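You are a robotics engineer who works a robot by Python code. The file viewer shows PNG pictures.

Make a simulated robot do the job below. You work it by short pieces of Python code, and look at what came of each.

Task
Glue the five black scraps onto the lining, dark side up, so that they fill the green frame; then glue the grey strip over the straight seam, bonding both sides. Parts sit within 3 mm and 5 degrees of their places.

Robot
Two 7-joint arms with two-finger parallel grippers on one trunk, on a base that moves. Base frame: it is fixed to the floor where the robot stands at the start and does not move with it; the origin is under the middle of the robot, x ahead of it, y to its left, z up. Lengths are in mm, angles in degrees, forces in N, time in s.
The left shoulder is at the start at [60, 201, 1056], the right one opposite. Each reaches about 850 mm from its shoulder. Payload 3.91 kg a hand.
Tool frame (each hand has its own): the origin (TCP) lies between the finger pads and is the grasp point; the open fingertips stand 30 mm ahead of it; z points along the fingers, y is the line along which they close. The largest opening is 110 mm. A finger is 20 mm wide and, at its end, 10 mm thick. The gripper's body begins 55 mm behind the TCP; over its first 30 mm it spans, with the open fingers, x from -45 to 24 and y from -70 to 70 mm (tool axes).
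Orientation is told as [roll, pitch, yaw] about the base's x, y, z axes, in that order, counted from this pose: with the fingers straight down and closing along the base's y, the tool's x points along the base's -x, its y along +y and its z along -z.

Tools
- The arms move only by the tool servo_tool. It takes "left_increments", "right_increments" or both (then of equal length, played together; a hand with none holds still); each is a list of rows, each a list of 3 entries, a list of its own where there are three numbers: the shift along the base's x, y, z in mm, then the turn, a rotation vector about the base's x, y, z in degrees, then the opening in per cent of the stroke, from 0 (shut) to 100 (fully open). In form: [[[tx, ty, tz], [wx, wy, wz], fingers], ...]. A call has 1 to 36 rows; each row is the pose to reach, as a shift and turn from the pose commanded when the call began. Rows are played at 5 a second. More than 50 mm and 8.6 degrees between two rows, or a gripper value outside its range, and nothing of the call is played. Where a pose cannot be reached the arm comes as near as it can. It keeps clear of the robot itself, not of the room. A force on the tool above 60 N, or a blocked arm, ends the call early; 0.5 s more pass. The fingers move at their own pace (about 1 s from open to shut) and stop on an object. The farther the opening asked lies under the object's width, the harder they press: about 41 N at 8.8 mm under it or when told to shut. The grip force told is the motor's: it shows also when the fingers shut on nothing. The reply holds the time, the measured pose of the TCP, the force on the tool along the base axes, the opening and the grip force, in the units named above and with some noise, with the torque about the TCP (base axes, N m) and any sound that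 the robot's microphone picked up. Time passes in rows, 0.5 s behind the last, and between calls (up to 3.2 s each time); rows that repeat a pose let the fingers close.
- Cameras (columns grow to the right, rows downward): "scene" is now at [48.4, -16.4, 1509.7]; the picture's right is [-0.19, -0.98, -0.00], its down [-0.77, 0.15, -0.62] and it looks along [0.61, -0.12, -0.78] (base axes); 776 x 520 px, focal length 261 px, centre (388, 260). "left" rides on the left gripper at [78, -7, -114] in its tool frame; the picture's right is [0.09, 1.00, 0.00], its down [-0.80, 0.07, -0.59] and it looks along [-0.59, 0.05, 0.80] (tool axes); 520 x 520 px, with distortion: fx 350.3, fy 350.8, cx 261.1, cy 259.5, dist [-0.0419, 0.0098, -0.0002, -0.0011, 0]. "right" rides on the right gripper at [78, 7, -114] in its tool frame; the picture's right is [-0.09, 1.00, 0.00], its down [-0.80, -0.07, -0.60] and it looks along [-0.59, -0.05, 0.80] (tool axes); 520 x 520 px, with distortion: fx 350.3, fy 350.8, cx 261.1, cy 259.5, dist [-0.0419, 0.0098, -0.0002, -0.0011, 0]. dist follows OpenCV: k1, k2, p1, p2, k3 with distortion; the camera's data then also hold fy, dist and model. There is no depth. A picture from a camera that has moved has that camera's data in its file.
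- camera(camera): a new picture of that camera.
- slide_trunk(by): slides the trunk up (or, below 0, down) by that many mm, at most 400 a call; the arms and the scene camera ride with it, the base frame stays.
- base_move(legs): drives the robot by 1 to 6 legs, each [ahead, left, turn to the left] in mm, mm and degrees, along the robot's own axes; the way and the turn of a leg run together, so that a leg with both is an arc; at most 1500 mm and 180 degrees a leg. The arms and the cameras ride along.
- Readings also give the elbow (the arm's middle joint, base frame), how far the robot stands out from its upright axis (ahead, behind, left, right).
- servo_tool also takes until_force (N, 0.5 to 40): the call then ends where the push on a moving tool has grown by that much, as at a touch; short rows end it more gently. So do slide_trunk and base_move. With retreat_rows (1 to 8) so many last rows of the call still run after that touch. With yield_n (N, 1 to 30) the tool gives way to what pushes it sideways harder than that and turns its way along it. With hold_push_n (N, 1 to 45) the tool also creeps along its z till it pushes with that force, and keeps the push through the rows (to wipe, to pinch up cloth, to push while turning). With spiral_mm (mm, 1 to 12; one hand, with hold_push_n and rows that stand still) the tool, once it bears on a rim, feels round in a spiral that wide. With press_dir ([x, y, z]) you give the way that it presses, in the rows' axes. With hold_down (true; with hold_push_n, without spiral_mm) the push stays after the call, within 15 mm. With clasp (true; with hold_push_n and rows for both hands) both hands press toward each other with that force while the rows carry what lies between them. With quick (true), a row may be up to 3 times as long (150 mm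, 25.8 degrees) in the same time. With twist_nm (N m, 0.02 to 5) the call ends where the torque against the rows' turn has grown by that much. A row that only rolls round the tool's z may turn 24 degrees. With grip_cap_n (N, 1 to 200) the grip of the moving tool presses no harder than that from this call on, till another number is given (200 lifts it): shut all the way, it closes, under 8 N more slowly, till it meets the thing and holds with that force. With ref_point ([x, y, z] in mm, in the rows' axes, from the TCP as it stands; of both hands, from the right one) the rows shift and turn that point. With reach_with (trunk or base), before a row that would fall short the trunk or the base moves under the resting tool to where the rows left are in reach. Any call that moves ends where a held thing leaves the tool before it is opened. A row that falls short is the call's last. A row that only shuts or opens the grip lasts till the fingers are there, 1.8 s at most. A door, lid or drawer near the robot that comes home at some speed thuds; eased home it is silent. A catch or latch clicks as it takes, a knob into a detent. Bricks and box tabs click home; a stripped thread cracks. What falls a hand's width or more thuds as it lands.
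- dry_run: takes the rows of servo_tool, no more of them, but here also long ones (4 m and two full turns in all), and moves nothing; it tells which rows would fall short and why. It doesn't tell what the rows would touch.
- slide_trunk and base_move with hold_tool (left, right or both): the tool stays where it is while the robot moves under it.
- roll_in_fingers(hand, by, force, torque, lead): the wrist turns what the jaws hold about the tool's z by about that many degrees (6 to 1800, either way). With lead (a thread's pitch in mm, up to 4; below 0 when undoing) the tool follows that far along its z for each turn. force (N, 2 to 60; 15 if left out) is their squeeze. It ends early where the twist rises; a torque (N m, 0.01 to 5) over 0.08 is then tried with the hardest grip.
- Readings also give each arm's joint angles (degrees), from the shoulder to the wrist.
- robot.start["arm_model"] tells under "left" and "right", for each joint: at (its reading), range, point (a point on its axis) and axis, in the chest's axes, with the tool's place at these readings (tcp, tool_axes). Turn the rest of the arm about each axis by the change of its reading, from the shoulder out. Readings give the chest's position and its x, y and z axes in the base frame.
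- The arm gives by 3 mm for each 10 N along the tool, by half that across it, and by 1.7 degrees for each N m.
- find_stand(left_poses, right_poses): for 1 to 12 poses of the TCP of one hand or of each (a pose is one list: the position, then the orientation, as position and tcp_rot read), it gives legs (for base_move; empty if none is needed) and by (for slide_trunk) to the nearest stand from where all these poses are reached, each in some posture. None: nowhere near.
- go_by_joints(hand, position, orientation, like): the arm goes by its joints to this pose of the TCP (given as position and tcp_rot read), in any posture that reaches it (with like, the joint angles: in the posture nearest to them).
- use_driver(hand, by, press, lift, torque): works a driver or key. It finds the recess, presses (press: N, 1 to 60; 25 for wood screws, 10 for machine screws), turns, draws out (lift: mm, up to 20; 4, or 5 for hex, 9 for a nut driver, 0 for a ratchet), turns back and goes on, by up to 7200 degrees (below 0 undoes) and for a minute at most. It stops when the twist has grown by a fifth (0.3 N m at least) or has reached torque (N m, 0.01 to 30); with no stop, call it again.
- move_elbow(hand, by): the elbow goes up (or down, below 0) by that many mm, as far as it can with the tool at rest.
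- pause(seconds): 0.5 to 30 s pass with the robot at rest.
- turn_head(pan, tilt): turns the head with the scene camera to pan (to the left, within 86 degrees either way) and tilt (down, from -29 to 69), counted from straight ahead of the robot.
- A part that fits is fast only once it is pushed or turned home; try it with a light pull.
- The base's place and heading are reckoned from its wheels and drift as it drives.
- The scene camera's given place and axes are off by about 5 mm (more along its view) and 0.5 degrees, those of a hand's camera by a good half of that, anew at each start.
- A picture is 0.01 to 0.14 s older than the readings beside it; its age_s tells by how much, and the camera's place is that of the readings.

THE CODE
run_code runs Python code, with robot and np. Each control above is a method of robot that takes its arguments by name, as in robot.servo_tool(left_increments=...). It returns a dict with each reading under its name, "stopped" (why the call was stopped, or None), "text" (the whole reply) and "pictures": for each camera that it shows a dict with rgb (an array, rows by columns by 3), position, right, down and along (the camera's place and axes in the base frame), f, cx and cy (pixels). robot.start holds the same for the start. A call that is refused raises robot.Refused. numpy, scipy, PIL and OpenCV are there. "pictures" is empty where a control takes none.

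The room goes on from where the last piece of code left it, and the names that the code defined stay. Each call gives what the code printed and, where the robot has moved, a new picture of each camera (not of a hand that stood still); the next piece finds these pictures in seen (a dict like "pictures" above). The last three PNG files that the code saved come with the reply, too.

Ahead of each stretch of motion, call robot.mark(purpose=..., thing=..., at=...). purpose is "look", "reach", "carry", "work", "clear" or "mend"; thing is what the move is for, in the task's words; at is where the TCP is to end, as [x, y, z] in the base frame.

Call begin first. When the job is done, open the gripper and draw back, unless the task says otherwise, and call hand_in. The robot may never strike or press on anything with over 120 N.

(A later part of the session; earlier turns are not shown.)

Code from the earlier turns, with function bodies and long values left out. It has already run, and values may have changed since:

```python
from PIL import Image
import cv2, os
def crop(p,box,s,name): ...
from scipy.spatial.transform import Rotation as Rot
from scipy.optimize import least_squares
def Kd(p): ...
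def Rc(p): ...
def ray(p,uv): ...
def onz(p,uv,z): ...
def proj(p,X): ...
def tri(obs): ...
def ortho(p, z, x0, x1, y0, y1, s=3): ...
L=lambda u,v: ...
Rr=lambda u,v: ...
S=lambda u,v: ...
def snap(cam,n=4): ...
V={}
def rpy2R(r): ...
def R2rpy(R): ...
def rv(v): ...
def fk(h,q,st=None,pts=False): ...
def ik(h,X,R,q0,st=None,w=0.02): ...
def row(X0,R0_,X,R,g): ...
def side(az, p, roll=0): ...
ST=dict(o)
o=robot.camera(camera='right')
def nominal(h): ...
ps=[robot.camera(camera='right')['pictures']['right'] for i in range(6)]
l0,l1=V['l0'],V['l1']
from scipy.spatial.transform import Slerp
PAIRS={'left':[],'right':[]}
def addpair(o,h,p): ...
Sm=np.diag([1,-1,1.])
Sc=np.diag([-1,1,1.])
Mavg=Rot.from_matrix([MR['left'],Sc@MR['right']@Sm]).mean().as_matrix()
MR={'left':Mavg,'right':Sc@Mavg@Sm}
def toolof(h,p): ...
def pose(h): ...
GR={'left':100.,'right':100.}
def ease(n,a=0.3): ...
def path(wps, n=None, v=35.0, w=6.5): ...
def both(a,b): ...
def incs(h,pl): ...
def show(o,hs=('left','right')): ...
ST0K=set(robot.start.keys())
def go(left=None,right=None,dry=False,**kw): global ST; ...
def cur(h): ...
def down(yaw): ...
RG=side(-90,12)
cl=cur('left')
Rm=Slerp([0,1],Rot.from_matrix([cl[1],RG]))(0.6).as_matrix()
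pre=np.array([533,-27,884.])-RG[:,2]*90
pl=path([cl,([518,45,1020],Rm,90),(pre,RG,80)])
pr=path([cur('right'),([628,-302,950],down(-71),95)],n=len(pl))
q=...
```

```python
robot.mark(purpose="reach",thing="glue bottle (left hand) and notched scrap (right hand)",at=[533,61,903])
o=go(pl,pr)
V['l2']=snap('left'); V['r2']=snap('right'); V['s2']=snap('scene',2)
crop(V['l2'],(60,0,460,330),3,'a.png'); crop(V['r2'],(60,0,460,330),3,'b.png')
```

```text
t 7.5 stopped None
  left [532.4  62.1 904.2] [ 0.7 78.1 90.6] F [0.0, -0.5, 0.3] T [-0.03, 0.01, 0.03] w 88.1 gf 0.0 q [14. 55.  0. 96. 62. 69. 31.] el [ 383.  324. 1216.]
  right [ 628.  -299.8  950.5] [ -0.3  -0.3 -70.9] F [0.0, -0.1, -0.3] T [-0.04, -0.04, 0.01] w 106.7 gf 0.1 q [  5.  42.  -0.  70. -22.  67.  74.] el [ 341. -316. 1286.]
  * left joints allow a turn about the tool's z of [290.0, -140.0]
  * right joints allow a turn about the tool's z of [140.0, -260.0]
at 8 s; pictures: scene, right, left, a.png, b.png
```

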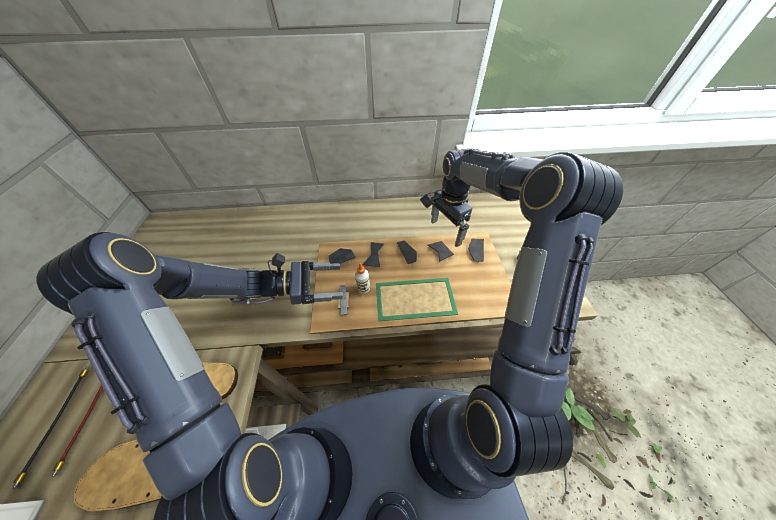

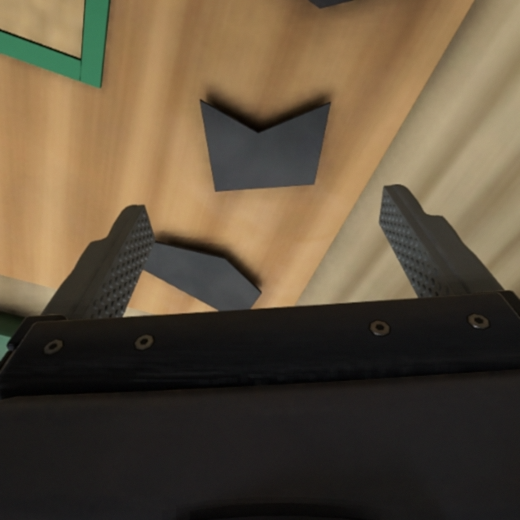

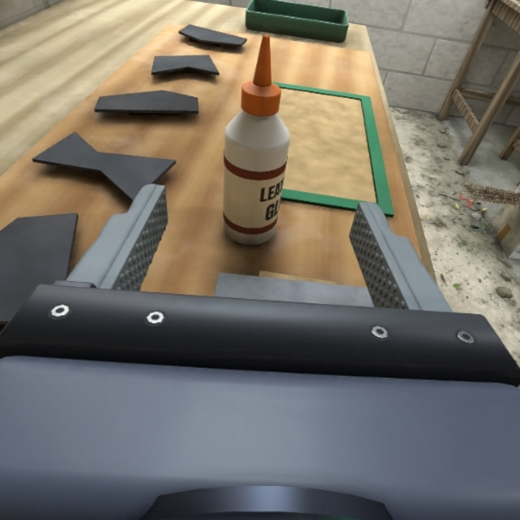

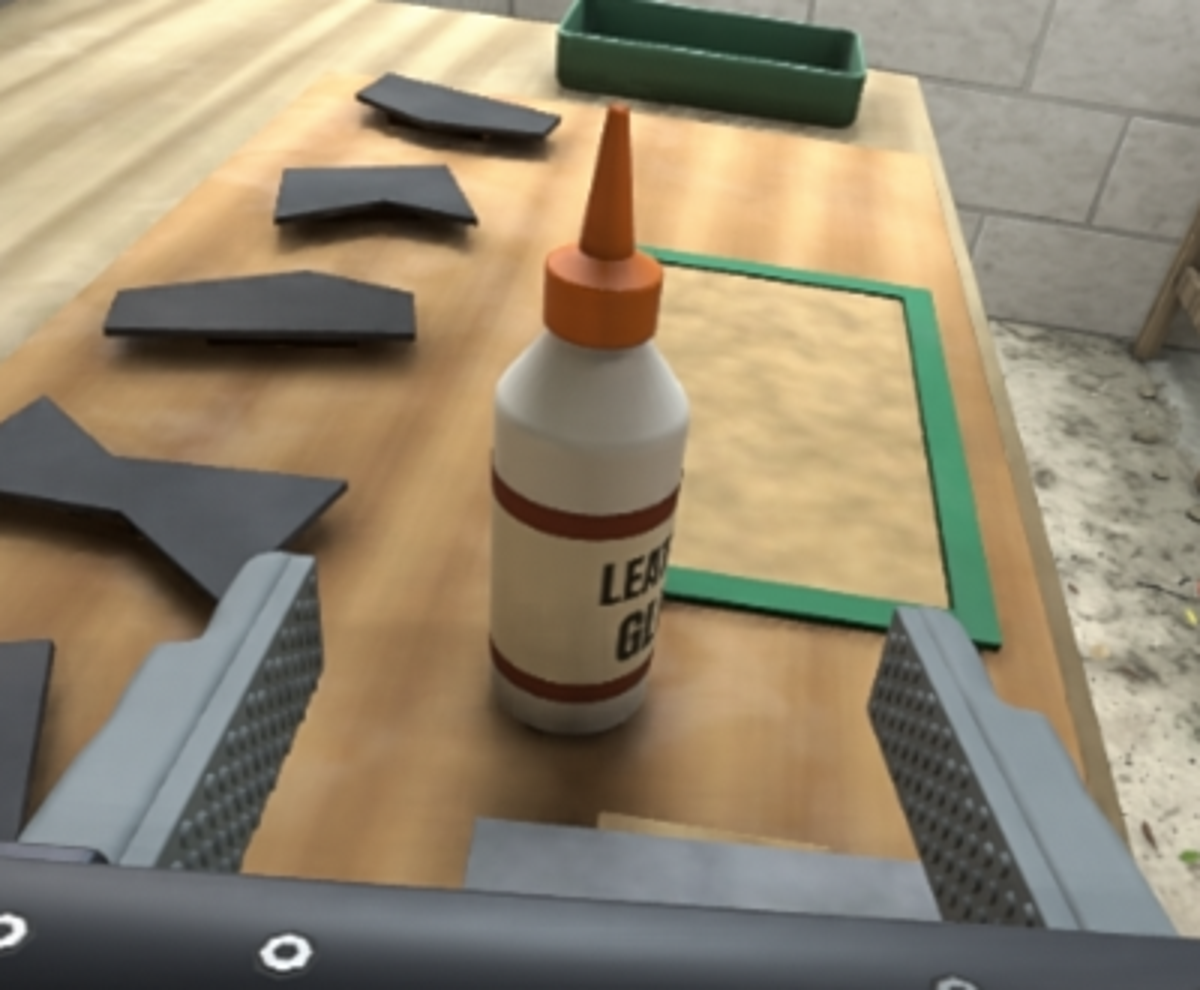

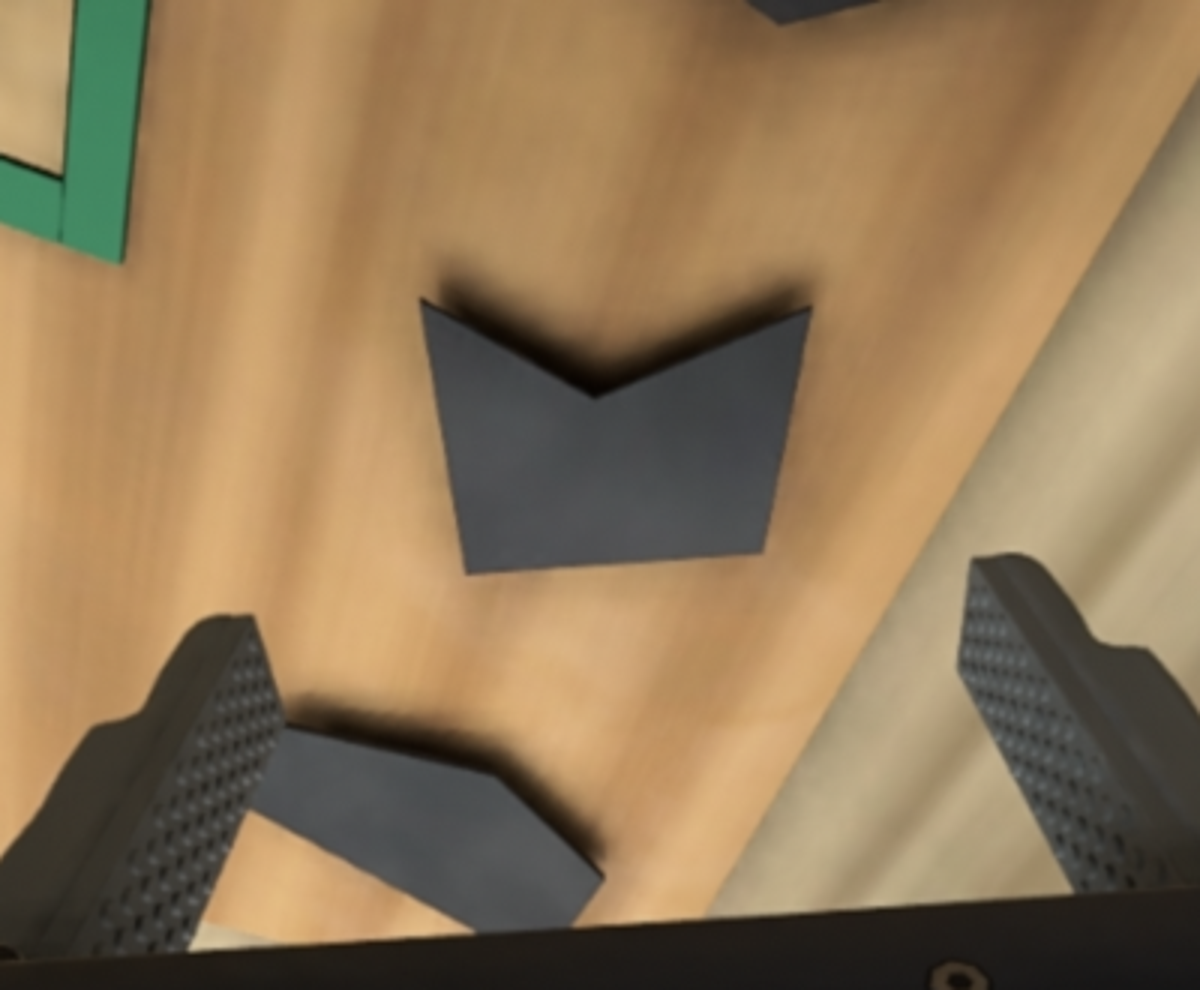

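```python
from scipy.ndimage import map_coordinates, gaussian_filter1d
def O(pts,z0=829,cam=None,z=838):
    X=np.array([[760-v/2.5,120-u/2.5,z0] for u,v in pts],float); c=cam['position']
    return (c+(X-c)*((z-c[2])/(z0-c[2])))[:,:2]
l1,r1=V['l1'],V['r1']
OBJ={'A':O([(120,298),(334,247),(314,153),(216,118),(113,183)],cam=l1),
     'B':O([(383,332),(519,381),(527,223),(599,144),(487,101),(463,247)],cam=l1),
     'C':np.r_[O([(748,398),(815,390)],cam=l1),O([(838,292)],cam=r1),O([(779,139),(711,150)],cam=l1)],
     'D':O([(998,425),(1138,377),(1084,211),(951,232),(1019,323)],cam=r1),
     'E':O([(1279,478),(1352,494),(1457,262),(1358,238),(1285,336)],cam=r1),
     'S':O([(170,750),(216,750),(227,502),(179,502)],cam=l1,z=840),
     'F':np.r_[O([(426,838)],cam=l1,z=829),O([(989,906),(1024,593)],cam=r1,z=829),O([(459,527)],cam=l1,z=829)]}
ZT={k:838. for k in OBJ}; ZT['F']=829.; ZT['S']=840.
DM={'left':np.zeros(6),'right':np.zeros(6)}
def cal(p,h,dm=None):
    dm=DM[h] if dm is None else dm
    X,R=toolof(h,p); q=dict(p); q['position']=X+R@(nominal(h)+dm[:3]); M=MR[h]@rv(dm[3:]).T@R.T
    q['right'],q['down'],q['along']=M; return q
def toolcam(h,p,dm=None):
    dm=DM[h] if dm is None else dm
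    q=dict(p); q['position']=nominal(h)+dm[:3]; q['right'],q['down'],q['along']=MR[h]@rv(dm[3:]).T; return q
HV=lambda k:'left' if k[0]=='l' else 'right'
def draw(p,polys,box=(0,0,520,340),s=3,name='a.png',pts=None):
    im=np.array(Image.fromarray(p['rgb']).crop(box).resize(((box[2]-box[0])*s,(box[3]-box[1])*s),Image.BICUBIC))
    f=lambda uv:((uv-box[:2]+.5)*s-.5)
    for X in polys:
        if np.min((X-p['position'])@p['along'])<20: continue
        d=np.concatenate([np.linspace(X[i],X[(i+1)%len(X)],12) for i in range(len(X))])
        uv=f(proj(p,d))
        if np.abs(uv).max()<1e4: cv2.polylines(im,[(uv*16).astype(np.int32)],True,(255,0,0),1,cv2.LINE_AA,4)
    if pts is not None:
        for uv in f(np.array(pts)): cv2.circle(im,tuple((uv*16).astype(int)),20,(0,255,255),-1,cv2.LINE_AA,4)
    Image.fromarray(im).save(name)
P3=lambda k:np.c_[OBJ[k],np.full(len(OBJ[k]),ZT[k])]
# hand-picked corners first
c2=lambda u,v:np.array([u/3-.5+60,v/3-.5])
PT=[('r2','D',0,c2(421,298)),('r2','D',1,c2(467,575)),('r2','D',2,c2(763,552)),('r2','D',3,c2(811,308)),('r2','D',4,c2(596,399)),('r2','F',2,c2(122,264)),('r2','E',4,c2(497,777)),('r2','E',3,c2(604,877)),('r2','C',2,c2(782,24)),
 ('l2','F',0,c2(1001,643)),('l2','F',1,c2(931,290)),('l2','C',0,c2(415,333)),('l2','C',1,c2(414,293)),('l2','C',2,c2(304,270)),('l2','C',3,c2(119,291)),('l2','C',4,c2(104,328)),
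 ('l2','D',0,c2(477,219)),('l2','D',1,c2(447,165)),('l2','D',2,c2(284,169)),('l2','D',3,c2(274,218)),('l2','D',4,c2(384,200)),
 ('l2','E',1,c2(561,116)),('l2','E',2,c2(389,72)),('l2','E',3,c2(356,95)),('l2','E',0,c2(547,134)),('l2','B',1,c2(346,481)),('l2','B',2,c2(117,456)),('l2','B',3,c2(45,396)),('l2','B',5,c2(122,511)),('l2','A',1,c2(53,640)),('l2','S',2,c2(477,817))]
def oo(k,u,v): return proj(V[k],[[760-v/2.5,120-u/2.5,829]])[0]
for k,n,pts in [('l1','A',[(120,298),(334,247),(314,153),(216,118),(113,183)]),('l1','B',[(383,332),(519,381),(527,223),(599,144),(487,101),(463,247)]),('l1','C',[(748,398),None,None,(779,139),(711,150)]),('l1','D',[(1009,425),(1152,377),(1098,211),None,(1032,326)]),('l1','S',[(170,750),(216,750),(227,502),(179,502)]),('l1','F',[(426,838),None,(1019,589),(459,527)]),
  ('r1','D',[(998,425),(1138,377),(1084,211),(951,232),(1019,323)]),('r1','E',[(1279,478),(1352,494),(1457,262),(1358,238),(1285,336)]),('r1','F',[None,(989,906),(1024,593),(463,532)]),('r1','B',[(374,331),(511,381)]),('r1','C',[None,None,(838,292),(766,141)])]:
    for i,a in enumerate(pts):
        if a: PT.append((k,n,i,oo(k,*a)))
crop(V['l1'],(100,165,170,235),12,'a.png'); crop(V['l1'],(350,185,420,255),12,'b.png')
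for k,n,i,uv in PT[:31]: print(k,n,i,(proj(V[k],P3(n)[i])[0]-uv).round(1),end='; ')
```

```text
r2 D 0 [-1.1  4.5]; r2 D 1 [-1. -1.]; r2 D 2 [-2.2  0.8]; r2 D 3 [-3.3  2.3]; r2 D 4 [1.1 0.1]; r2 F 2 [1.5 0.9]; r2 E 4 [-3.2 -0. ]; r2 E 3 [-1.1  1.1]; r2 C 2 [-6.8  0.7]; l2 F 0 [-2.4  5.5]; l2 F 1 [-0.5  2.2]; l2 C 0 [-3.2  2.5]; l2 C 1 [-2.2  3.9]; l2 C 2 [2.1 1.8]; l2 C 3 [-4.1  2.4]; l2 C 4 [-4.   2.7]; l2 D 0 [-0.6  0.6]; l2 D 1 [-0.9  1.1]; l2 D 2 [-0.8  0.8]; l2 D 3 [-0.5  1.1]; l2 D 4 [-2.2  1.3]; l2 E 1 [-0.6  0.5]; l2 E 2 [-1.1  0.9]; l2 E 3 [-0.8  0.3]; l2 E 0 [-1.3  0.5]; l2 B 1 [-4.5  3.6]; l2 B 2 [-3.6  3.8]; l2 B 3 [-4.5  3.3]; l2 B 5 [-3.8  4.4]; l2 A 1 [-5.7  5.5]; l2 S 2 [-3.6  3. ];
at 8 s; pictures: a.png, b.png
```

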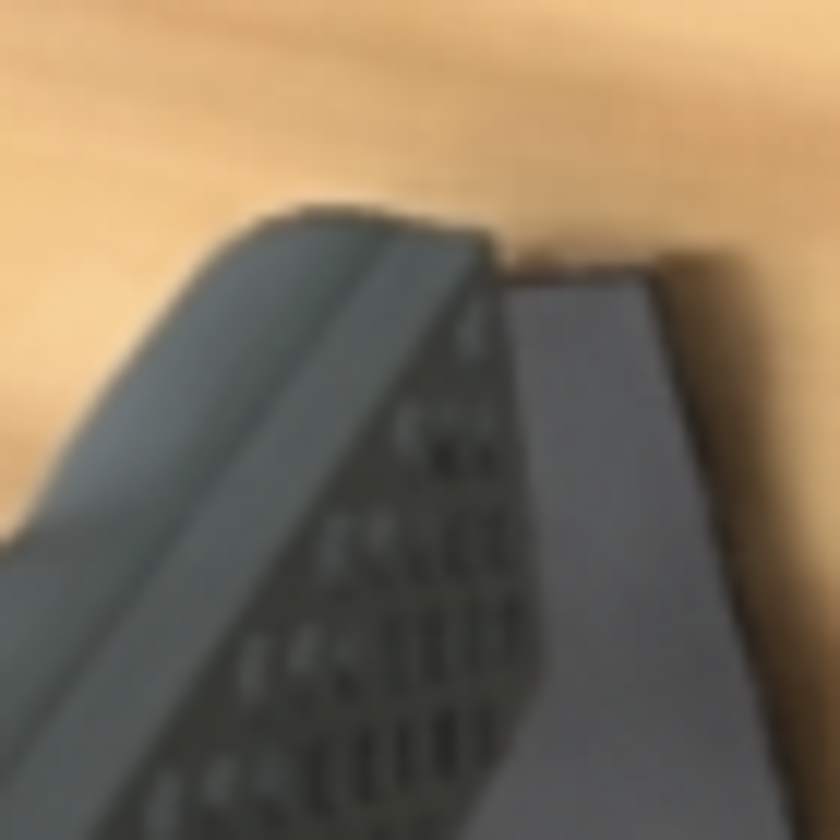

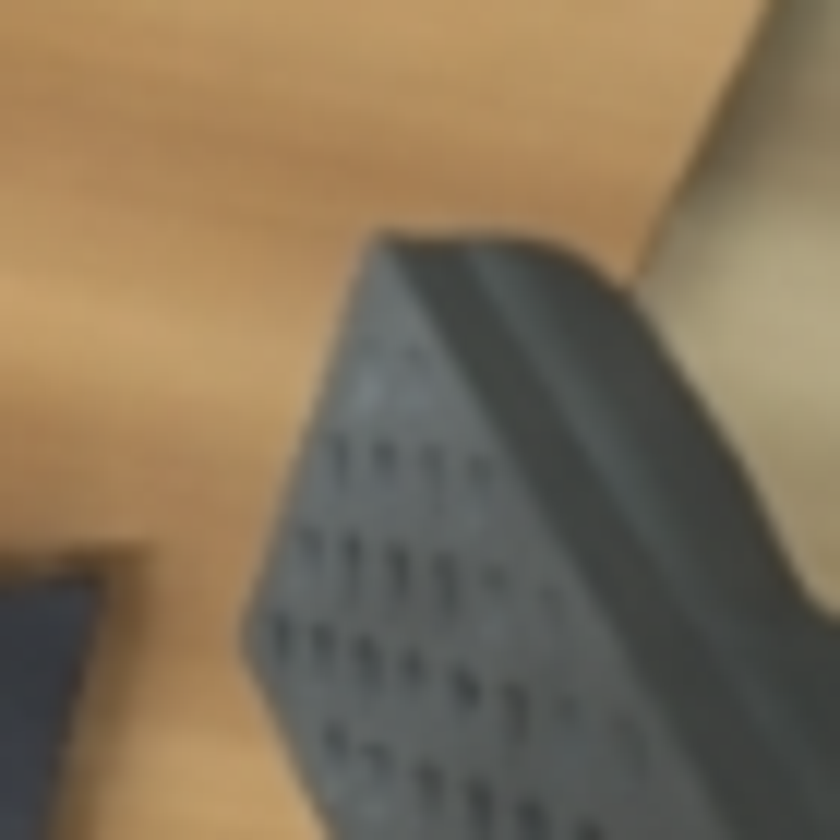

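```python
FT={'left':[([10,-55,30],(100+490/12-.5,165+230/12-.5)),([-10,-55,30],(100+548/12-.5,165+675/12-.5)),([10,55,30],(350+375/12-.5,185+234/12-.5)),([-10,55,30],(350+240/12-.5,185+645/12-.5))],
    'right':[([10,-55,30],(140.7,204.3)),([-10,-55,30],(152,238.5)),([10,55,30],(386.8,185.5)),([-10,55,30],(381.7,223))]}
for h in FT: print(h,[(proj(toolcam(h,V[h[0]+'1']),X)[0]-uv).round(1) for X,uv in FT[h]])
names=list(OBJ)
def pack(): return np.r_[DM['left'],DM['right'],ZT['A'],ZT['F'],ZT['S'],0,np.concatenate([OBJ[n].ravel() for n in names])]
def unpack(x):
    dm={'left':x[:6],'right':x[6:12]}; zt={n:x[12] for n in names}; zt['F']=x[13]; zt['S']=x[14]; ob={}; i=16
    for n in names: m=OBJ[n].size; ob[n]=x[i:i+m].reshape(-1,2); i+=m
    return dm,zt,ob
def res(x):
    dm,zt,ob=unpack(x); cams={k:cal(V[k],HV(k),dm[HV(k)]) for k in set(a[0] for a in PT)}; r=[]
    for k,n,i,uv in PT: r+=list((proj(cams[k],np.r_[ob[n][i],zt[n]])[0]-uv)/0.6)
    for h in FT:
        c=toolcam(h,V[h[0]+'1'],dm[h])
        for X,uv in FT[h]: r+=list((proj(c,np.array(X)+[0,0,x[15]])[0]-uv)/0.5)
        r+=list(dm[h][:3]/2.5)+list(dm[h][3:]/0.3)
    r.append(x[15]/1.0)
    return np.array(r)
sol=least_squares(res,pack(),loss='soft_l1'); dm,zt,ob=unpack(sol.x); print(dm,zt,sol.x[15],np.sqrt(np.mean(sol.fun**2)))
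DM.update(dm); ZT.update(zt); OBJ.update(ob)
for n in names: print(n,OBJ[n].round(1).tolist(),np.linalg.norm(np.roll(OBJ[n],-1,0)-OBJ[n],axis=1).round(1))
for j,(k,n,i,uv) in enumerate(PT):
    e=sol.fun[2*j:2*j+2]*0.6
    if np.abs(e).max()>1: print(k,n,i,e)
print(sol.fun[2*len(PT):].round(1))
print('tip',tri([(cal(V['l1'],'left'),np.array([260+403/9-.5,110+795/9-.5])),(cal(V['l2'],'left'),c2(619,106))]))
for h in PAIRS: print(h,np.array([(p-X)@R for X,R,p,c in PAIRS[h]]))
```

```text
left [array([-1.3, -2.7]), array([-1.3, -0.4]), array([ 2.1, -3.2]), array([ 1.6, -0.8])]
right [array([-1.7, -3.6]), array([-1.1, -1.1]), array([-3.9, -4.4]), array([-3.7, -2.6])]
{'left': array([ 1.52,  0.26, -4.5 ,  0.12,  0.11, -0.03]), 'right': array([ 1.45, -2.56, -0.54, -0.37, -0.32, -0.27])} {'A': np.float64(841.7612006844768), 'B': np.float64(841.7612006844768), 'C': np.float64(841.7612006844768), 'D': np.float64(841.7612006844768), 'E': np.float64(841.7612006844768), 'S': np.float64(841.4519608185622), 'F': np.float64(833.5854423054944)} -2.8729147571338176 0.6956330085660267
A [[633.2, 68.2], [653.1, -15.5], [689.9, -7.5], [703.4, 30.7], [678.0, 70.9]] [86.  37.7 40.6 47.5 44.9]
B [[620.4, -34.5], [600.7, -87.9], [663.2, -90.7], [693.5, -118.8], [710.3, -75.1], [653.7, -65.8]] [56.9 62.5 41.3 46.9 57.3 45.7]
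C [[594.3, -177.2], [598.8, -206.9], [638.1, -217.8], [695.3, -189.0], [691.2, -162.6]] [30.1 40.7 64.1 26.7 98. ]
D [[583.9, -278.8], [603.0, -335.6], [667.8, -313.5], [659.7, -261.0], [622.6, -289.0]] [60.  68.5 53.1 46.5 40. ]
E [[562.7, -390.3], [557.0, -418.8], [647.7, -459.7], [657.3, -419.7], [620.7, -391.9]] [29.1 99.5 41.1 45.9 58.1]
S [[456.8, 48.8], [456.8, 30.8], [553.4, 26.5], [553.7, 45.3]] [18.  96.7 18.7 97. ]
F [[422.6, -51.2], [397.4, -275.5], [522.7, -288.6], [546.7, -64.0]] [225.7 126.  225.9 124.8]
l2 C 2 [1.25 0.  ]
r1 D 0 [ 1.02 -0.09]
[ 0.3 -1.  -0.   2.2  0.3 -2.1 -0.2  1.5  0.6  0.1 -1.8  0.4  0.4 -0.1 -0.1 -1.4  0.7  3.7 -0.3 -2.4 -0.9  0.9  0.6 -1.  -0.2 -1.2 -1.1 -0.9 -2.9]
tip (array([536.4 , -25.94, 955.66]), [array([ 0.1, -0.4]), array([-0.5, -0.4])])
left [[  78.81   -6.96 -114.4 ]
 [  80.21   -5.56 -112.57]
 [  76.6    -7.24 -113.  ]]
right [[  80.2     6.4  -111.85]
 [  79.1     8.1  -113.05]
 [  79.52    5.37 -111.06]]
at 8 s; pictures: none, as the robot has not moved
```

```python
WID={'l1':110,'r1':110,'l2':88.1,'r2':107.2}
def occl(h,p,w,extra=()):
    c=toolcam(h,p); m=np.zeros((520,520),np.uint8)
    def hull(X): cv2.fillConvexPoly(m,cv2.convexHull(np.clip(proj(c,X),-2000,2000).astype(np.int32)),1)
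    for s in (-1,1):
        hull([[x,s*(w/2+t),z] for x in (-10,10) for t,z in ((0,29),(11,29),(0,-55),(12,-5))]); hull([[x,s*(w/2+t),z] for x in (-10,11) for t,z in ((0,0),(18,-3),(0,-55),(24,-55))])
    a=proj(c,[[24,-60,-55],[24,60,-55]]); sl=(a[1,1]-a[0,1])/(a[1,0]-a[0,0])
    v0=a[0,1]+sl*(0-a[0,0])-8; v1=a[0,1]+sl*(520-a[0,0])-8
    cv2.fillConvexPoly(m,np.array([[0,v0],[520,v1],[520,520],[0,520]],np.int32),1)
    for e in extra: cv2.fillConvexPoly(m,np.array(e,np.int32),1)
    return cv2.dilate(m,np.ones((7,7),np.uint8))
def edges(c,X,mask,kind='dark',rng=3.,step=2.,skip=()):
    img=c['rgb'].astype(np.float32); out=[]; n=len(X); uvc=proj(c,X)
    if np.min((X-c['position'])@c['along'])<20: return out
    area=np.sum(uvc[:,0]*np.roll(uvc[:,1],-1)-np.roll(uvc[:,0],-1)*uvc[:,1]); sg=np.sign(area)
    if kind=='lining': sg=-sg
    ts=np.arange(-rng-2,rng+2.01,.25)
    for i in range(n):
        if i in skip: continue
        a,b=X[i],X[(i+1)%n]; Ln=np.linalg.norm(uvc[(i+1)%n]-uvc[i])
        if Ln<8 or Ln>1500: continue
        for f in np.arange(3.5,Ln-3.5,step)/Ln:
            Pw=a+(b-a)*f; u=proj(c,[Pw,Pw+(b-a)*.01]); t=u[1]-u[0]; t/=np.linalg.norm(t); nn=sg*np.array([t[1],-t[0]]); u=u[0]
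            S_=u+ts[:,None]*nn
            if S_.min()<2 or S_.max()>517 or mask[S_[:,1].round().astype(int),S_[:,0].round().astype(int)].any(): continue
            pr=np.mean([np.array([map_coordinates(img[...,ch],[(S_+t*o)[:,1],(S_+t*o)[:,0]],order=1) for ch in range(3)]).T for o in (-.7,0,.7)],0)
            ins=pr[:6].mean(0)
            if kind=='dark':
                if ins[0]>ins[2]+14 or ins.max()>190: continue
            elif ins[1]<ins[0]+25: continue
            g=np.linalg.norm(gaussian_filter1d(pr,1.6,axis=0,order=1),axis=1)*4
            pk=[j for j in range(6,len(ts)-6) if g[j]>=g[j-1] and g[j]>g[j+1] and g[j]>max(12,0.28*g.max())]
            if not pk: continue
            j=pk[0]; d=.5*(g[j-1]-g[j+1])/(g[j-1]-2*g[j]+g[j+1])
            out.append((i,u+(ts[j]+d*.25)*nn))
    return out
fo=OBJ['F']; cen=fo.mean(0); ex=(fo[3]-fo[0]+fo[2]-fo[1]); ex/=np.linalg.norm(ex); ey=np.array([-ex[1],ex[0]])
OBJ['I']=np.array([cen+a*51*ex+b*101*ey for a,b in ((-1,1),(-1,-1),(1,-1),(1,1))]); ZT['I']=ZT['F']
EXTRA={'l2':[[(218,130),(255,30),(275,30),(295,130),(285,245),(220,245)]],'l1':[[(270,120),(322,120),(325,205),(275,205)]]}
ED={}
def grab(k,ns):
    h=HV(k); c=cal(V[k],h); m=occl(h,V[k],WID[k],EXTRA.get(k,()))
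    for n in ns:
        ED[k,n]=edges(c,P3(n),m,{'F':'green','I':'lining'}.get(n,'dark'))
for k in WID: grab(k,OBJ)
print({a:len(b) for a,b in ED.items()})
for k,nm in (('l1','a.png'),('l2','b.png'),('r2','c.png')):
    draw(cal(V[k],HV(k)),[P3(n) for n in OBJ],name=nm,pts=[e[1] for n in OBJ for e in ED[k,n]])
```

```text
{('l1', 'A'): 75, ('l1', 'B'): 91, ('l1', 'C'): 50, ('l1', 'D'): 57, ('l1', 'E'): 0, ('l1', 'S'): 105, ('l1', 'F'): 247, ('l1', 'I'): 252, ('r1', 'A'): 0, ('r1', 'B'): 4, ('r1', 'C'): 0, ('r1', 'D'): 42, ('r1', 'E'): 61, ('r1', 'S'): 0, ('r1', 'F'): 161, ('r1', 'I'): 151, ('l2', 'A'): 38, ('l2', 'B'): 126, ('l2', 'C'): 101, ('l2', 'D'): 63, ('l2', 'E'): 57, ('l2', 'S'): 0, ('l2', 'F'): 86, ('l2', 'I'): 78, ('r2', 'A'): 0, ('r2', 'B'): 0, ('r2', 'C'): 0, ('r2', 'D'): 191, ('r2', 'E'): 63, ('r2', 'S'): 0, ('r2', 'F'): 53, ('r2', 'I'): 147}
at 8 s; pictures: a.png, b.png, c.png
```

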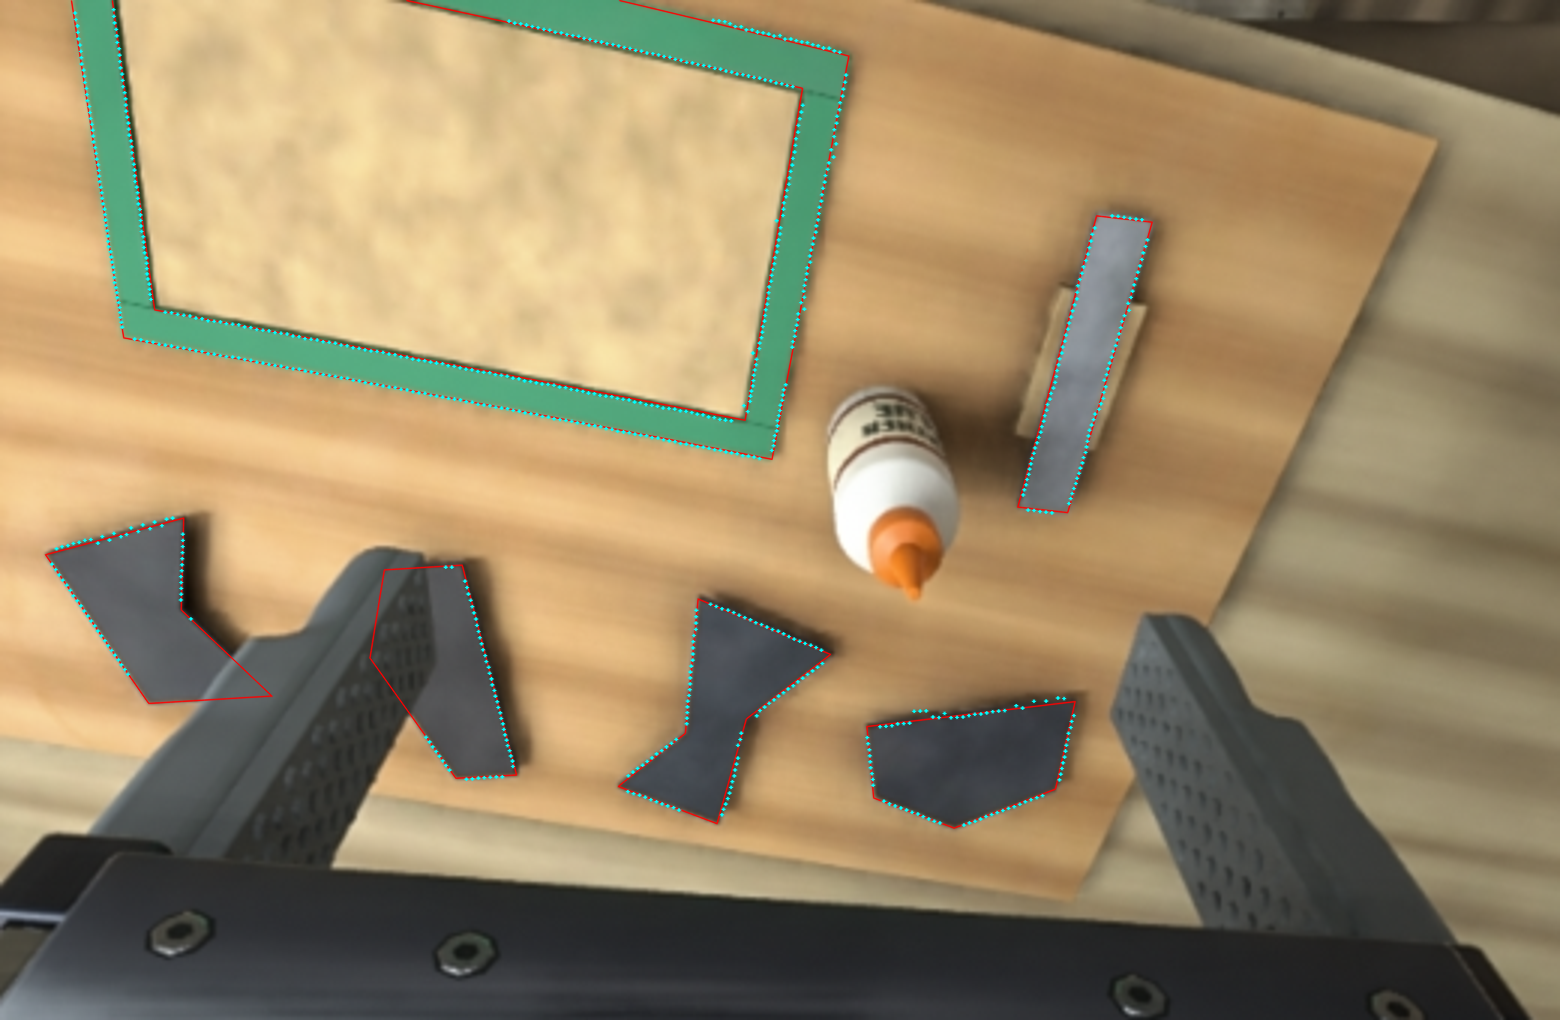

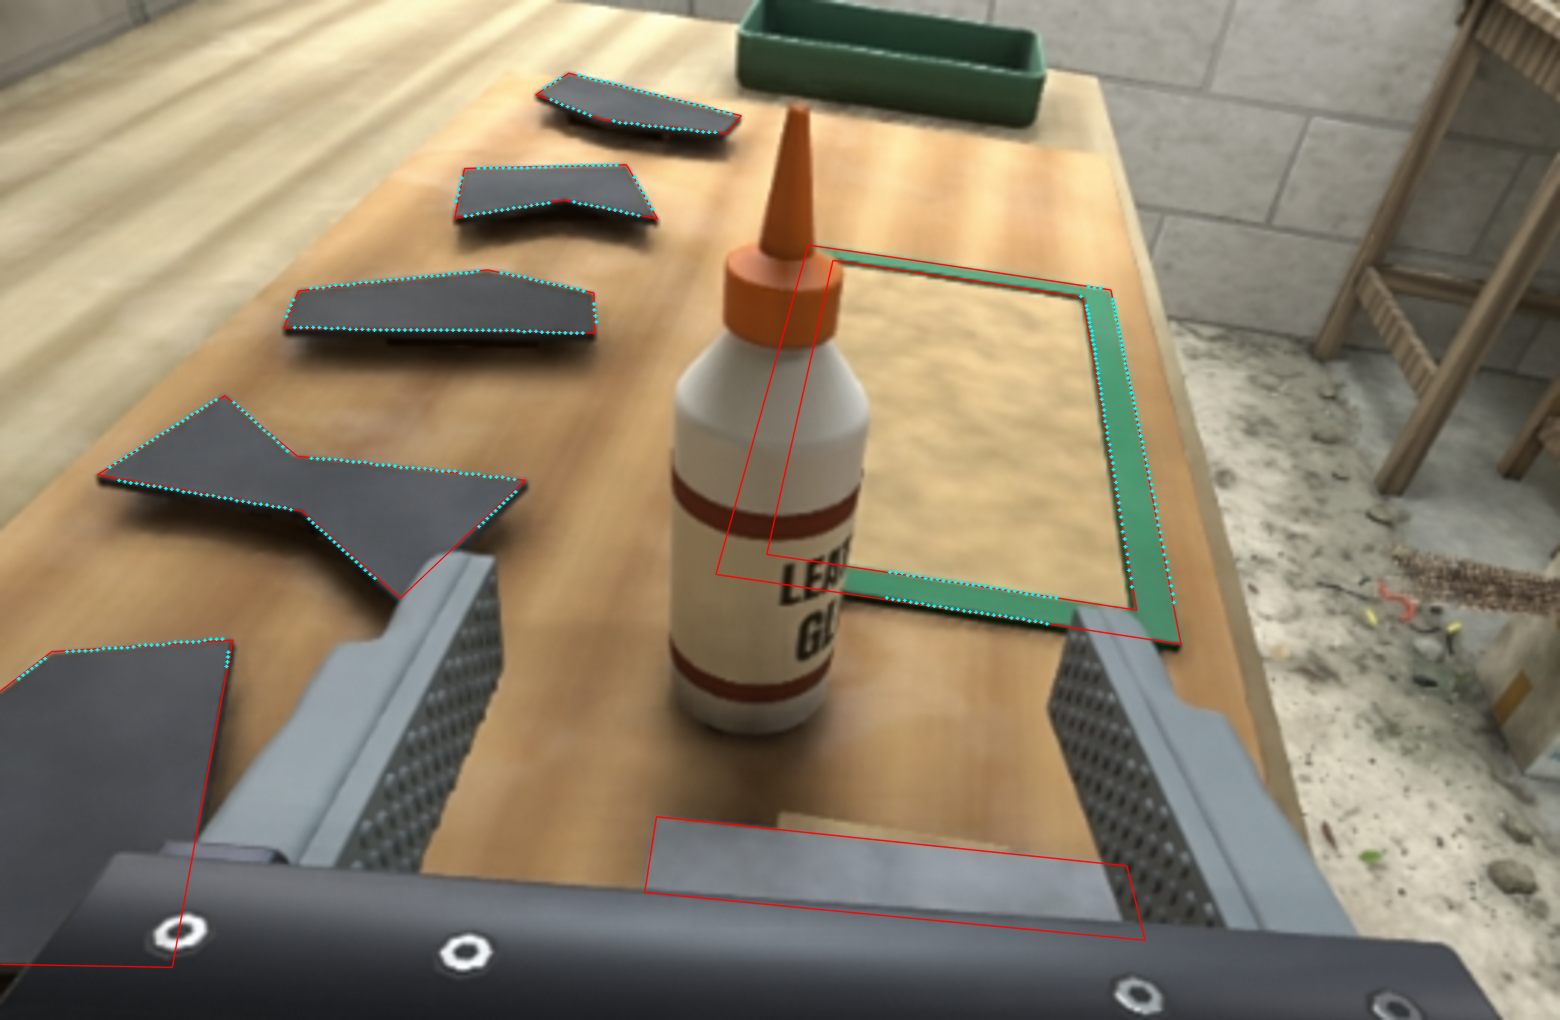

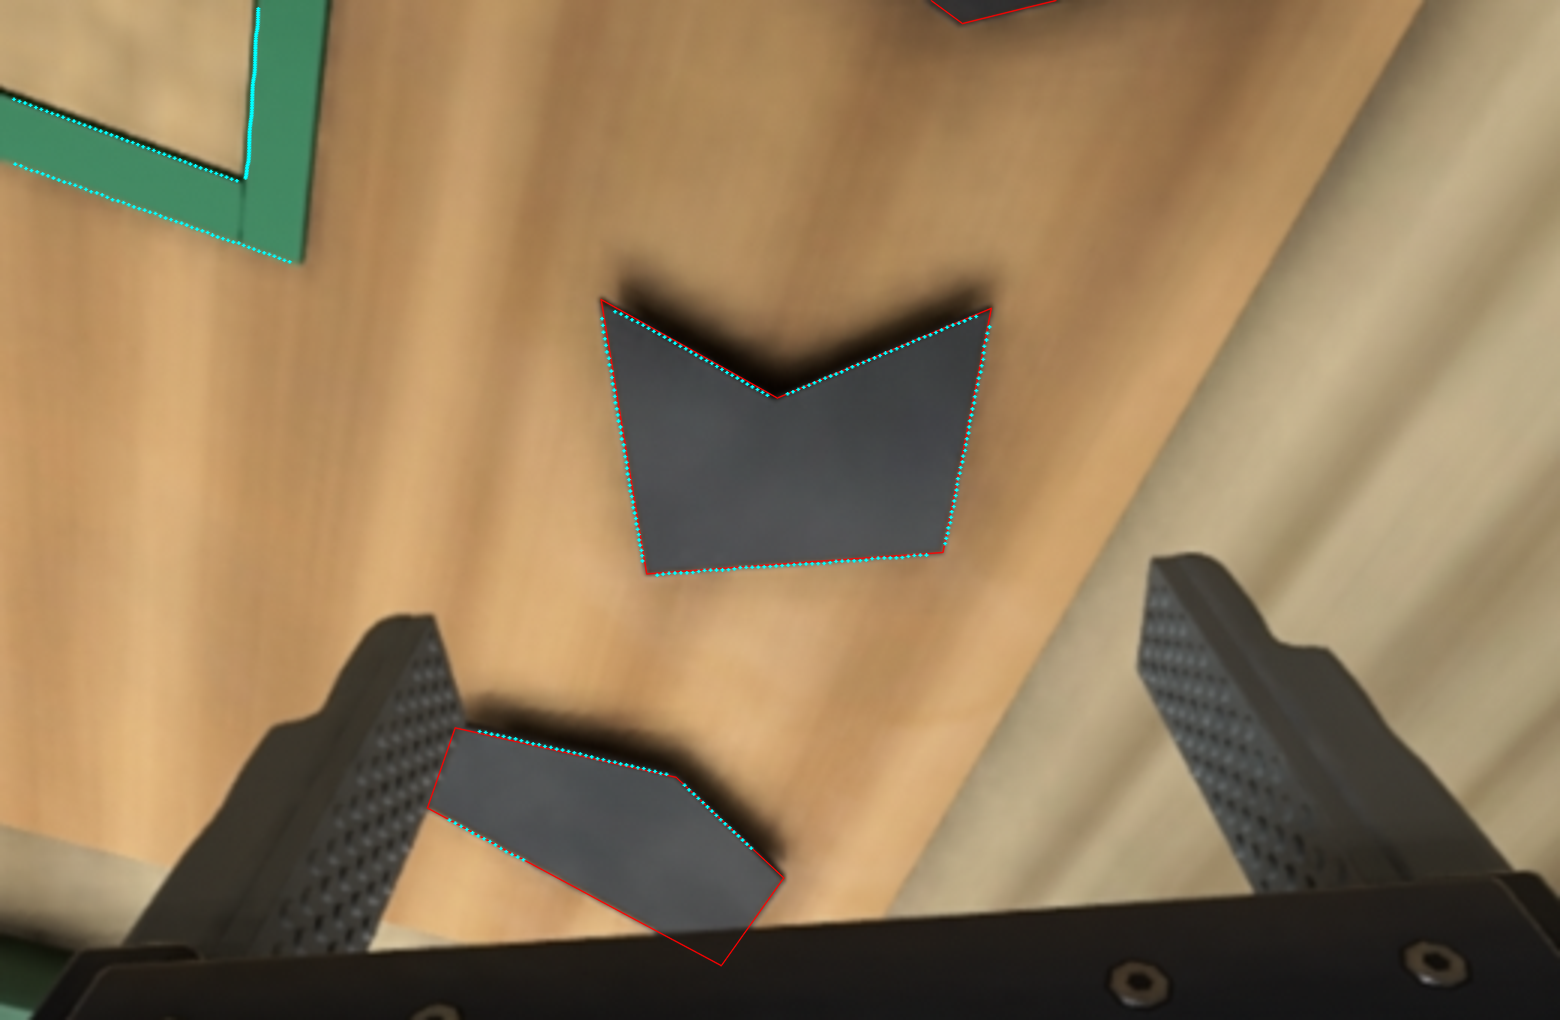

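```python
PN=list('ABCDES')
FR=np.r_[cen,np.degrees(np.arctan2(ex[1],ex[0])),63,113,51,101]
def frame_axes(fr=None):
    fr=FR if fr is None else fr; a=np.radians(fr[2]); return fr[:2],np.array([np.cos(a),np.sin(a)]),np.array([-np.sin(a),np.cos(a)])
def frect(fr,i):
    c,ex,ey=frame_axes(fr); return np.array([c+a*fr[3+2*i]*ex+b*fr[4+2*i]*ey for a,b in ((-1,1),(-1,-1),(1,-1),(1,1))])
FP=np.array([9.5,28.5]); VD={}
def vcal(k,dm=None,vd=None):
    c=cal(V[k],HV(k),dm); vd=VD.get(k,np.zeros(6)) if vd is None else vd
    c['position']=c['position']+vd[:3]; c['right'],c['down'],c['along']=np.array([c['right'],c['down'],c['along']])@rv(vd[3:]).T; return c
def camrays(p,uv):
    K,d=Kd(p); n=cv2.undistortPoints(np.array(uv,float).reshape(-1,1,2),K,d).reshape(-1,2); return np.c_[n,np.ones(len(n))]
def eres(c,X,idx,rc):
    Xc=(X-c['position'])@np.array([c['right'],c['down'],c['along']]).T; N=np.cross(Xc,np.roll(Xc,-1,0)); N/=np.linalg.norm(N[:,:2],axis=1,keepdims=True)
    return np.sum(N[idx]*rc,1)*350
def BA(sp=0.5,sr=0.06,verbose=True):
    global FR,FP
    ks=sorted(set(k for k,n in ED if len(ED[k,n])))
    E={a:(np.array([e[0] for e in b]),camrays(V[a[0]],[e[1] for e in b])) for a,b in ED.items() if len(b)}
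    x0=np.r_[DM['left'],DM['right'],ZT['A'],ZT['F'],ZT['S'],FP,FR,np.concatenate([OBJ[n].ravel() for n in PN]),np.concatenate([VD.get(k,np.zeros(6)) for k in ks])]
    def un(x):
        dm={'left':x[:6],'right':x[6:12]}; zt={n:x[12] for n in PN}; zt['F']=zt['I']=x[13]; zt['S']=x[14]; fp=x[15:17]; fr=x[17:24]; ob={'F':frect(fr,0),'I':frect(fr,1)}; i=24
        for n in PN: m=OBJ[n].size; ob[n]=x[i:i+m].reshape(-1,2); i+=m
        return dm,zt,fp,fr,ob,{k:x[i+6*j:i+6*j+6] for j,k in enumerate(ks)}
    def f(x,rep=False):
        dm,zt,fp,fr,ob,vd=un(x); cams={k:vcal(k,dm[HV(k)],vd[k]) for k in ks}; r=[]
        for (k,n),(idx,rc) in E.items():
            e=eres(cams[k],np.c_[ob[n],np.full(len(ob[n]),zt[n])],idx,rc)
            if rep: print(k,n,[round(float(np.median(e[idx==i])),1) for i in np.unique(idx)],end='; ')
            e=np.sign(e)*np.sqrt(2*0.25*(np.sqrt(1+e*e/0.25)-1))
            r.append(e/0.3/np.sqrt(np.maximum(np.bincount(idx)[idx]/2,1)))
        for h in FT:
            c=toolcam(h,V[h[0]+'1'],dm[h])
            for X,uv in FT[h]: r.append((proj(c,[np.sign(X[0])*fp[0],X[1],fp[1]])[0]-uv)/0.4)
            r.append(dm[h][:3]/2.5); r.append(dm[h][3:]/0.3)
        r.append((fp-[10,30])/[1,1.5])
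        for k in ks: r.append(vd[k]/np.r_[[sp]*3,[sr]*3])
        for n in PN: r.append((ob[n]-OBJ[n]).ravel()/10)
        return np.concatenate(r)
    sol=least_squares(f,x0,x_scale='jac'); dm,zt,FP,FR,ob,vd=un(sol.x)
    DM.update(dm); ZT.update(zt); OBJ.update(ob); VD.update(vd)
    sd=np.sqrt(np.diag(np.linalg.inv(sol.jac.T@sol.jac)))
    if verbose:
        f(sol.x,True); print('\nDM',dm,'\nsd',sd[:24],'\nz',zt['A'],zt['F'],zt['S'],'FP',FP,'FR',FR,'cost',sol.cost)
        for k in ks: print(k,vd[k])
BA()
for k in WID: grab(k,OBJ)
BA()
for n in PN: print(n,OBJ[n].round(1).tolist(),np.linalg.norm(np.roll(OBJ[n],-1,0)-OBJ[n],axis=1).round(1))
```

```text
l1 A [-0.3, -0.1, 0.0, -0.0, 0.0]; l1 B [0.0, -0.1, 0.5, 0.1, 0.4, 0.1]; l1 C [-0.2, -0.0, 0.0, -0.1]; l1 D [0.3, 0.0, -0.2, 0.0]; l1 S [-0.0, 0.0, 0.0, -0.0]; l1 F [0.1, -0.2, -0.1, -0.2]; l1 I [0.1, 0.1, 0.2, 0.2]; r1 B [-0.1, 0.0]; r1 D [2.1, 0.1, 0.4, 0.0]; r1 E [-0.0, 0.1, 0.2, 0.1, 0.2]; r1 F [0.1, 1.2, -0.2, -0.2]; r1 I [-0.6, -0.5, 0.4, 0.3]; l2 A [0.0, 0.1, 0.0]; l2 B [0.0, 0.1, -0.3, -0.0, -0.1, -0.1]; l2 C [0.2, -0.0, 0.1, -0.0, 0.1]; l2 D [-0.2, -0.0, 0.2, -0.1, -0.1]; l2 E [-0.0, -0.3, -0.0, -0.0]; l2 F [-0.0, -0.0, 0.0]; l2 I [0.1, -0.1]; r2 D [-0.2, -0.1, -0.1, -0.1, -0.0]; r2 E [-0.1, -0.0, -0.0]; r2 F [0.1]; r2 I [-0.0, -0.0]; 
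DM {'left': array([ 1.24,  0.24, -3.22,  0.18,  0.14, -0.16]), 'right': array([ 1.62, -2.02,  0.85, -0.14, -0.43, -0.32])} 
sd [ 0.23  0.28  0.67  0.08  0.06  0.07  0.31  0.32  0.7   0.09  0.11  0.07  0.54  0.51 12.34  0.07  0.64  0.35  0.37  0.09  0.15  0.2   0.13  0.18] 
z 841.1017392480288 833.6205760453885 838.9804440613816 FP [ 9.5  28.29] FR [ 472.42 -170.38   -6.1    62.67  112.53   51.19  101.04] cost 99.98608441432802
l1 [ 0.07 -0.42 -0.14 -0.04  0.01 -0.01]
l2 [-0.1   0.04 -0.31  0.01  0.02 -0.01]
r1 [-0.09  0.15  0.28  0.02 -0.02  0.02]
r2 [ 0.12  0.26  0.17  0.01 -0.02 -0.01]
l1 A [-0.1, -0.1, 0.0, -0.0, 0.0]; l1 B [0.0, -0.1, 0.6, 0.1, 0.4, 0.1]; l1 C [-0.2, -0.0, -0.0, -0.1]; l1 D [0.4, 0.0, -0.1, 0.0]; l1 S [-0.0, -0.0, 0.0, 0.0]; l1 F [0.1, -0.2, -0.1, -0.2]; l1 I [0.1, 0.1, 0.1, 0.2]; r1 B [-0.0, -0.0]; r1 D [2.5, 0.1, 0.2, 0.5, 0.0]; r1 E [-0.0, 0.1, 0.2, 0.0, 0.2]; r1 F [0.1, 1.2, -0.2, -0.3]; r1 I [-0.6, -0.5, 0.4, 0.2]; l2 A [0.0, 0.0, 0.0]; l2 B [0.0, 0.1, -0.3, -0.0, -0.1, -0.0]; l2 C [0.3, -0.0, 0.1, -0.0, 0.1]; l2 D [-0.1, 0.0, 0.1, -0.2, -0.0]; l2 E [-0.0, -0.2, -0.0, -0.1]; l2 F [-0.0, -0.1, 0.0]; l2 I [0.1, -0.1]; r2 C [-0.0]; r2 D [-0.1, -0.1, -0.1, -0.1, 0.0]; r2 E [-0.0, 0.0, -0.1]; r2 F [0.1]; r2 I [-0.0, -0.0]; 
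DM {'left': array([ 1.25,  0.25, -3.25,  0.18,  0.14, -0.16]), 'right': array([ 1.55, -1.98,  0.78, -0.13, -0.4 , -0.31])} 
sd [ 0.23  0.28  0.66  0.08  0.06  0.07  0.31  0.32  0.69  0.09  0.11  0.07  0.54  0.5  12.34  0.07  0.64  0.35  0.37  0.09  0.15  0.2   0.13  0.18] 
z 841.0383632517093 833.5769649110522 838.9288289774291 FP [ 9.5  28.26] FR [ 472.37 -170.4    -6.09   62.66  112.55   51.21  101.05] cost 112.12300842699128
l1 [ 0.   -0.42 -0.15 -0.03  0.01 -0.02]
l2 [-0.12  0.03 -0.33  0.01  0.03 -0.  ]
r1 [-0.06  0.16  0.27  0.02 -0.02  0.01]
r2 [ 0.18  0.23  0.2   0.   -0.02 -0.01]
A [[629.9, 67.5], [653.3, -16.6], [688.8, -7.6], [702.7, 30.1], [677.3, 70.8]] [87.2 36.7 40.3 47.9 47.5]
B [[620.1, -34.3], [599.8, -88.7], [663.7, -91.4], [693.3, -120.3], [709.9, -74.0], [654.2, -66.7]] [58.1 64.  41.4 49.2 56.2 47. ]
C [[594.6, -177.9], [598.4, -207.5], [637.5, -218.5], [695.6, -189.3], [691.4, -163.0]] [29.9 40.6 65.1 26.6 97.9]
D [[583.5, -279.2], [602.6, -336.3], [668.0, -313.8], [660.0, -260.9], [622.1, -289.4]] [60.2 69.2 53.5 47.4 39.9]
E [[565.1, -389.7], [558.2, -419.8], [648.7, -461.4], [658.4, -420.9], [620.4, -391.7]] [30.9 99.6 41.7 47.9 55.3]
S [[456.4, 48.1], [456.1, 30.5], [554.1, 26.8], [554.6, 44.4]] [17.6 98.  17.6 98.3]
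at 8 s; pictures: none, as the robot has not moved
```

```python
def R2(a): a=np.radians(a); return np.array([[np.cos(a),-np.sin(a)],[np.sin(a),np.cos(a)]])
def cent(p):
    x,y=p.T; c=x*np.roll(y,-1)-np.roll(x,-1)*y; return np.array([((x+np.roll(x,-1))*c).sum(),((y+np.roll(y,-1))*c).sum()])/(3*c.sum())
SH={n:OBJ[n]-cent(OBJ[n]) for n in PN}
BND=[('A',0,0,-1),('A',1,1,-1),('D',0,1,-1),('D',1,0,1),('E',0,0,-1),('E',2,0,1),('B',0,0,1),('B',3,0,-1),('C',0,0,-1),('C',3,0,1),('C',4,1,1)]
SEAM=[('A',2,'D',4),('A',3,'D',3),('A',4,'E',1),('D',2,'E',1),('B',4,'E',4),('B',5,'E',3),('B',1,'C',2),('B',2,'C',1)]
LAY={'A':[-22,-57,-13],'D':[25,-62,72],'E':[0,0,10],'B':[0,42,-162],'C':[0,82,-6]}
def layout():
    def polys(x): return {n:SH[n]@R2(x[3*i+2]).T+x[3*i:3*i+2] for i,n in enumerate('ADEBC')}
    def f(x):
        Q=polys(x); r=[]
        for n,e,ax,sg in BND:
            for j in (e,(e+1)%len(Q[n])): r.append((51,101)[ax]-sg*Q[n][j,ax]-x[15])
        for n,e,m,g in SEAM:
            a,b=Q[m][g],Q[m][(g+1)%len(Q[m])]; t=(b-a)/np.linalg.norm(b-a); nn=np.array([t[1],-t[0]])
            for j in (e,(e+1)%len(Q[n])): r.append((Q[n][j]-a)@nn-x[16])
        return np.array(r)
    s=least_squares(f,np.r_[np.concatenate([LAY[n] for n in 'ADEBC']),2,2]); print(s.x,'\n',s.fun)
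    for i,n in enumerate('ADEBC'): LAY[n]=s.x[3*i:3*i+3]
    return polys(s.x)
Q=layout()
im=np.full((700,1300,3),255,np.uint8); f=lambda p:np.c_[650-p[:,1]*6,350-p[:,0]*6].astype(np.int32)
cv2.polylines(im,[f(np.array([[51,101],[51,-101],[-51,-101],[-51,101]]))],True,(0,150,0),2)
for n in Q: cv2.fillPoly(im,[f(Q[n])],(60,60,70)); cv2.putText(im,n,tuple(f(cent(Q[n])[None])[0]),0,1,(255,255,0),2); print(n,Q[n].round(1).tolist())
Image.fromarray(im).save('a.png')
cl2=vcal('l2'); cl1=vcal('l1')
tip,e=tri([(cl1,np.array([260+403/9-.5,110+795/9-.5])),(cl2,c2(619,106))]); print(tip,e)
def circ(z,r,c=tip[:2]): t=np.linspace(0,2*np.pi,24,endpoint=False); return np.c_[c[0]+r*np.cos(t),c[1]+r*np.sin(t),np.full(24,z)]
draw(cl2,[circ(831.6,17.5),circ(902,17.5),circ(tip[2],1.6),circ(880,17.5)],box=(190,20,330,260),s=5,name='b.png')
draw(cl1,[circ(831.6,17.5),circ(902,17.5),circ(tip[2],1.6)],box=(250,110,350,220),s=8,name='c.png')
```

```text
[ -23.92  -57.    -14.86   25.2   -63.27   70.84    2.34    1.53   14.19    2.3    42.77 -159.95   -1.65   80.02   -8.84    1.82    0.62] 
 [-0.74  0.25  0.29 -0.18  0.35 -0.29 -0.13 -0.39 -0.05  0.58 -0.15  0.34  0.44 -0.01 -0.34 -0.05  0.51 -0.35 -0.23 -0.04  0.17 -0.    0.28 -0.56  0.13 -0.39
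  0.16 -0.13  0.09  0.05 -0.44 -0.04  0.42  0.28  0.41  0.29 -0.32 -0.23]
A [[-49.9, -11.7], [-48.9, -98.9], [-12.3, -99.4], [10.9, -66.4], [-3.3, -20.6]]
D [[-10.8, -98.8], [49.3, -99.5], [49.6, -30.3], [-3.1, -20.5], [11.4, -65.7]]
E [[-49.2, 19.4], [-48.6, -11.4], [49.3, -29.6], [48.8, 12.1], [4.8, 31.1]]
B [[48.7, 13.1], [49.2, 71.2], [-11.8, 51.8], [-49.5, 68.9], [-49.2, 19.6], [5.7, 31.8]]
C [[-48.7, 99.2], [-49.5, 69.3], [-12.6, 52.5], [49.4, 72.4], [49.2, 99.0]]
[536.25 -26.71 954.89] [array([ 0. , -0.1]), array([-0.1, -0.1])]
at 8 s; pictures: a.png, b.png, c.png
```

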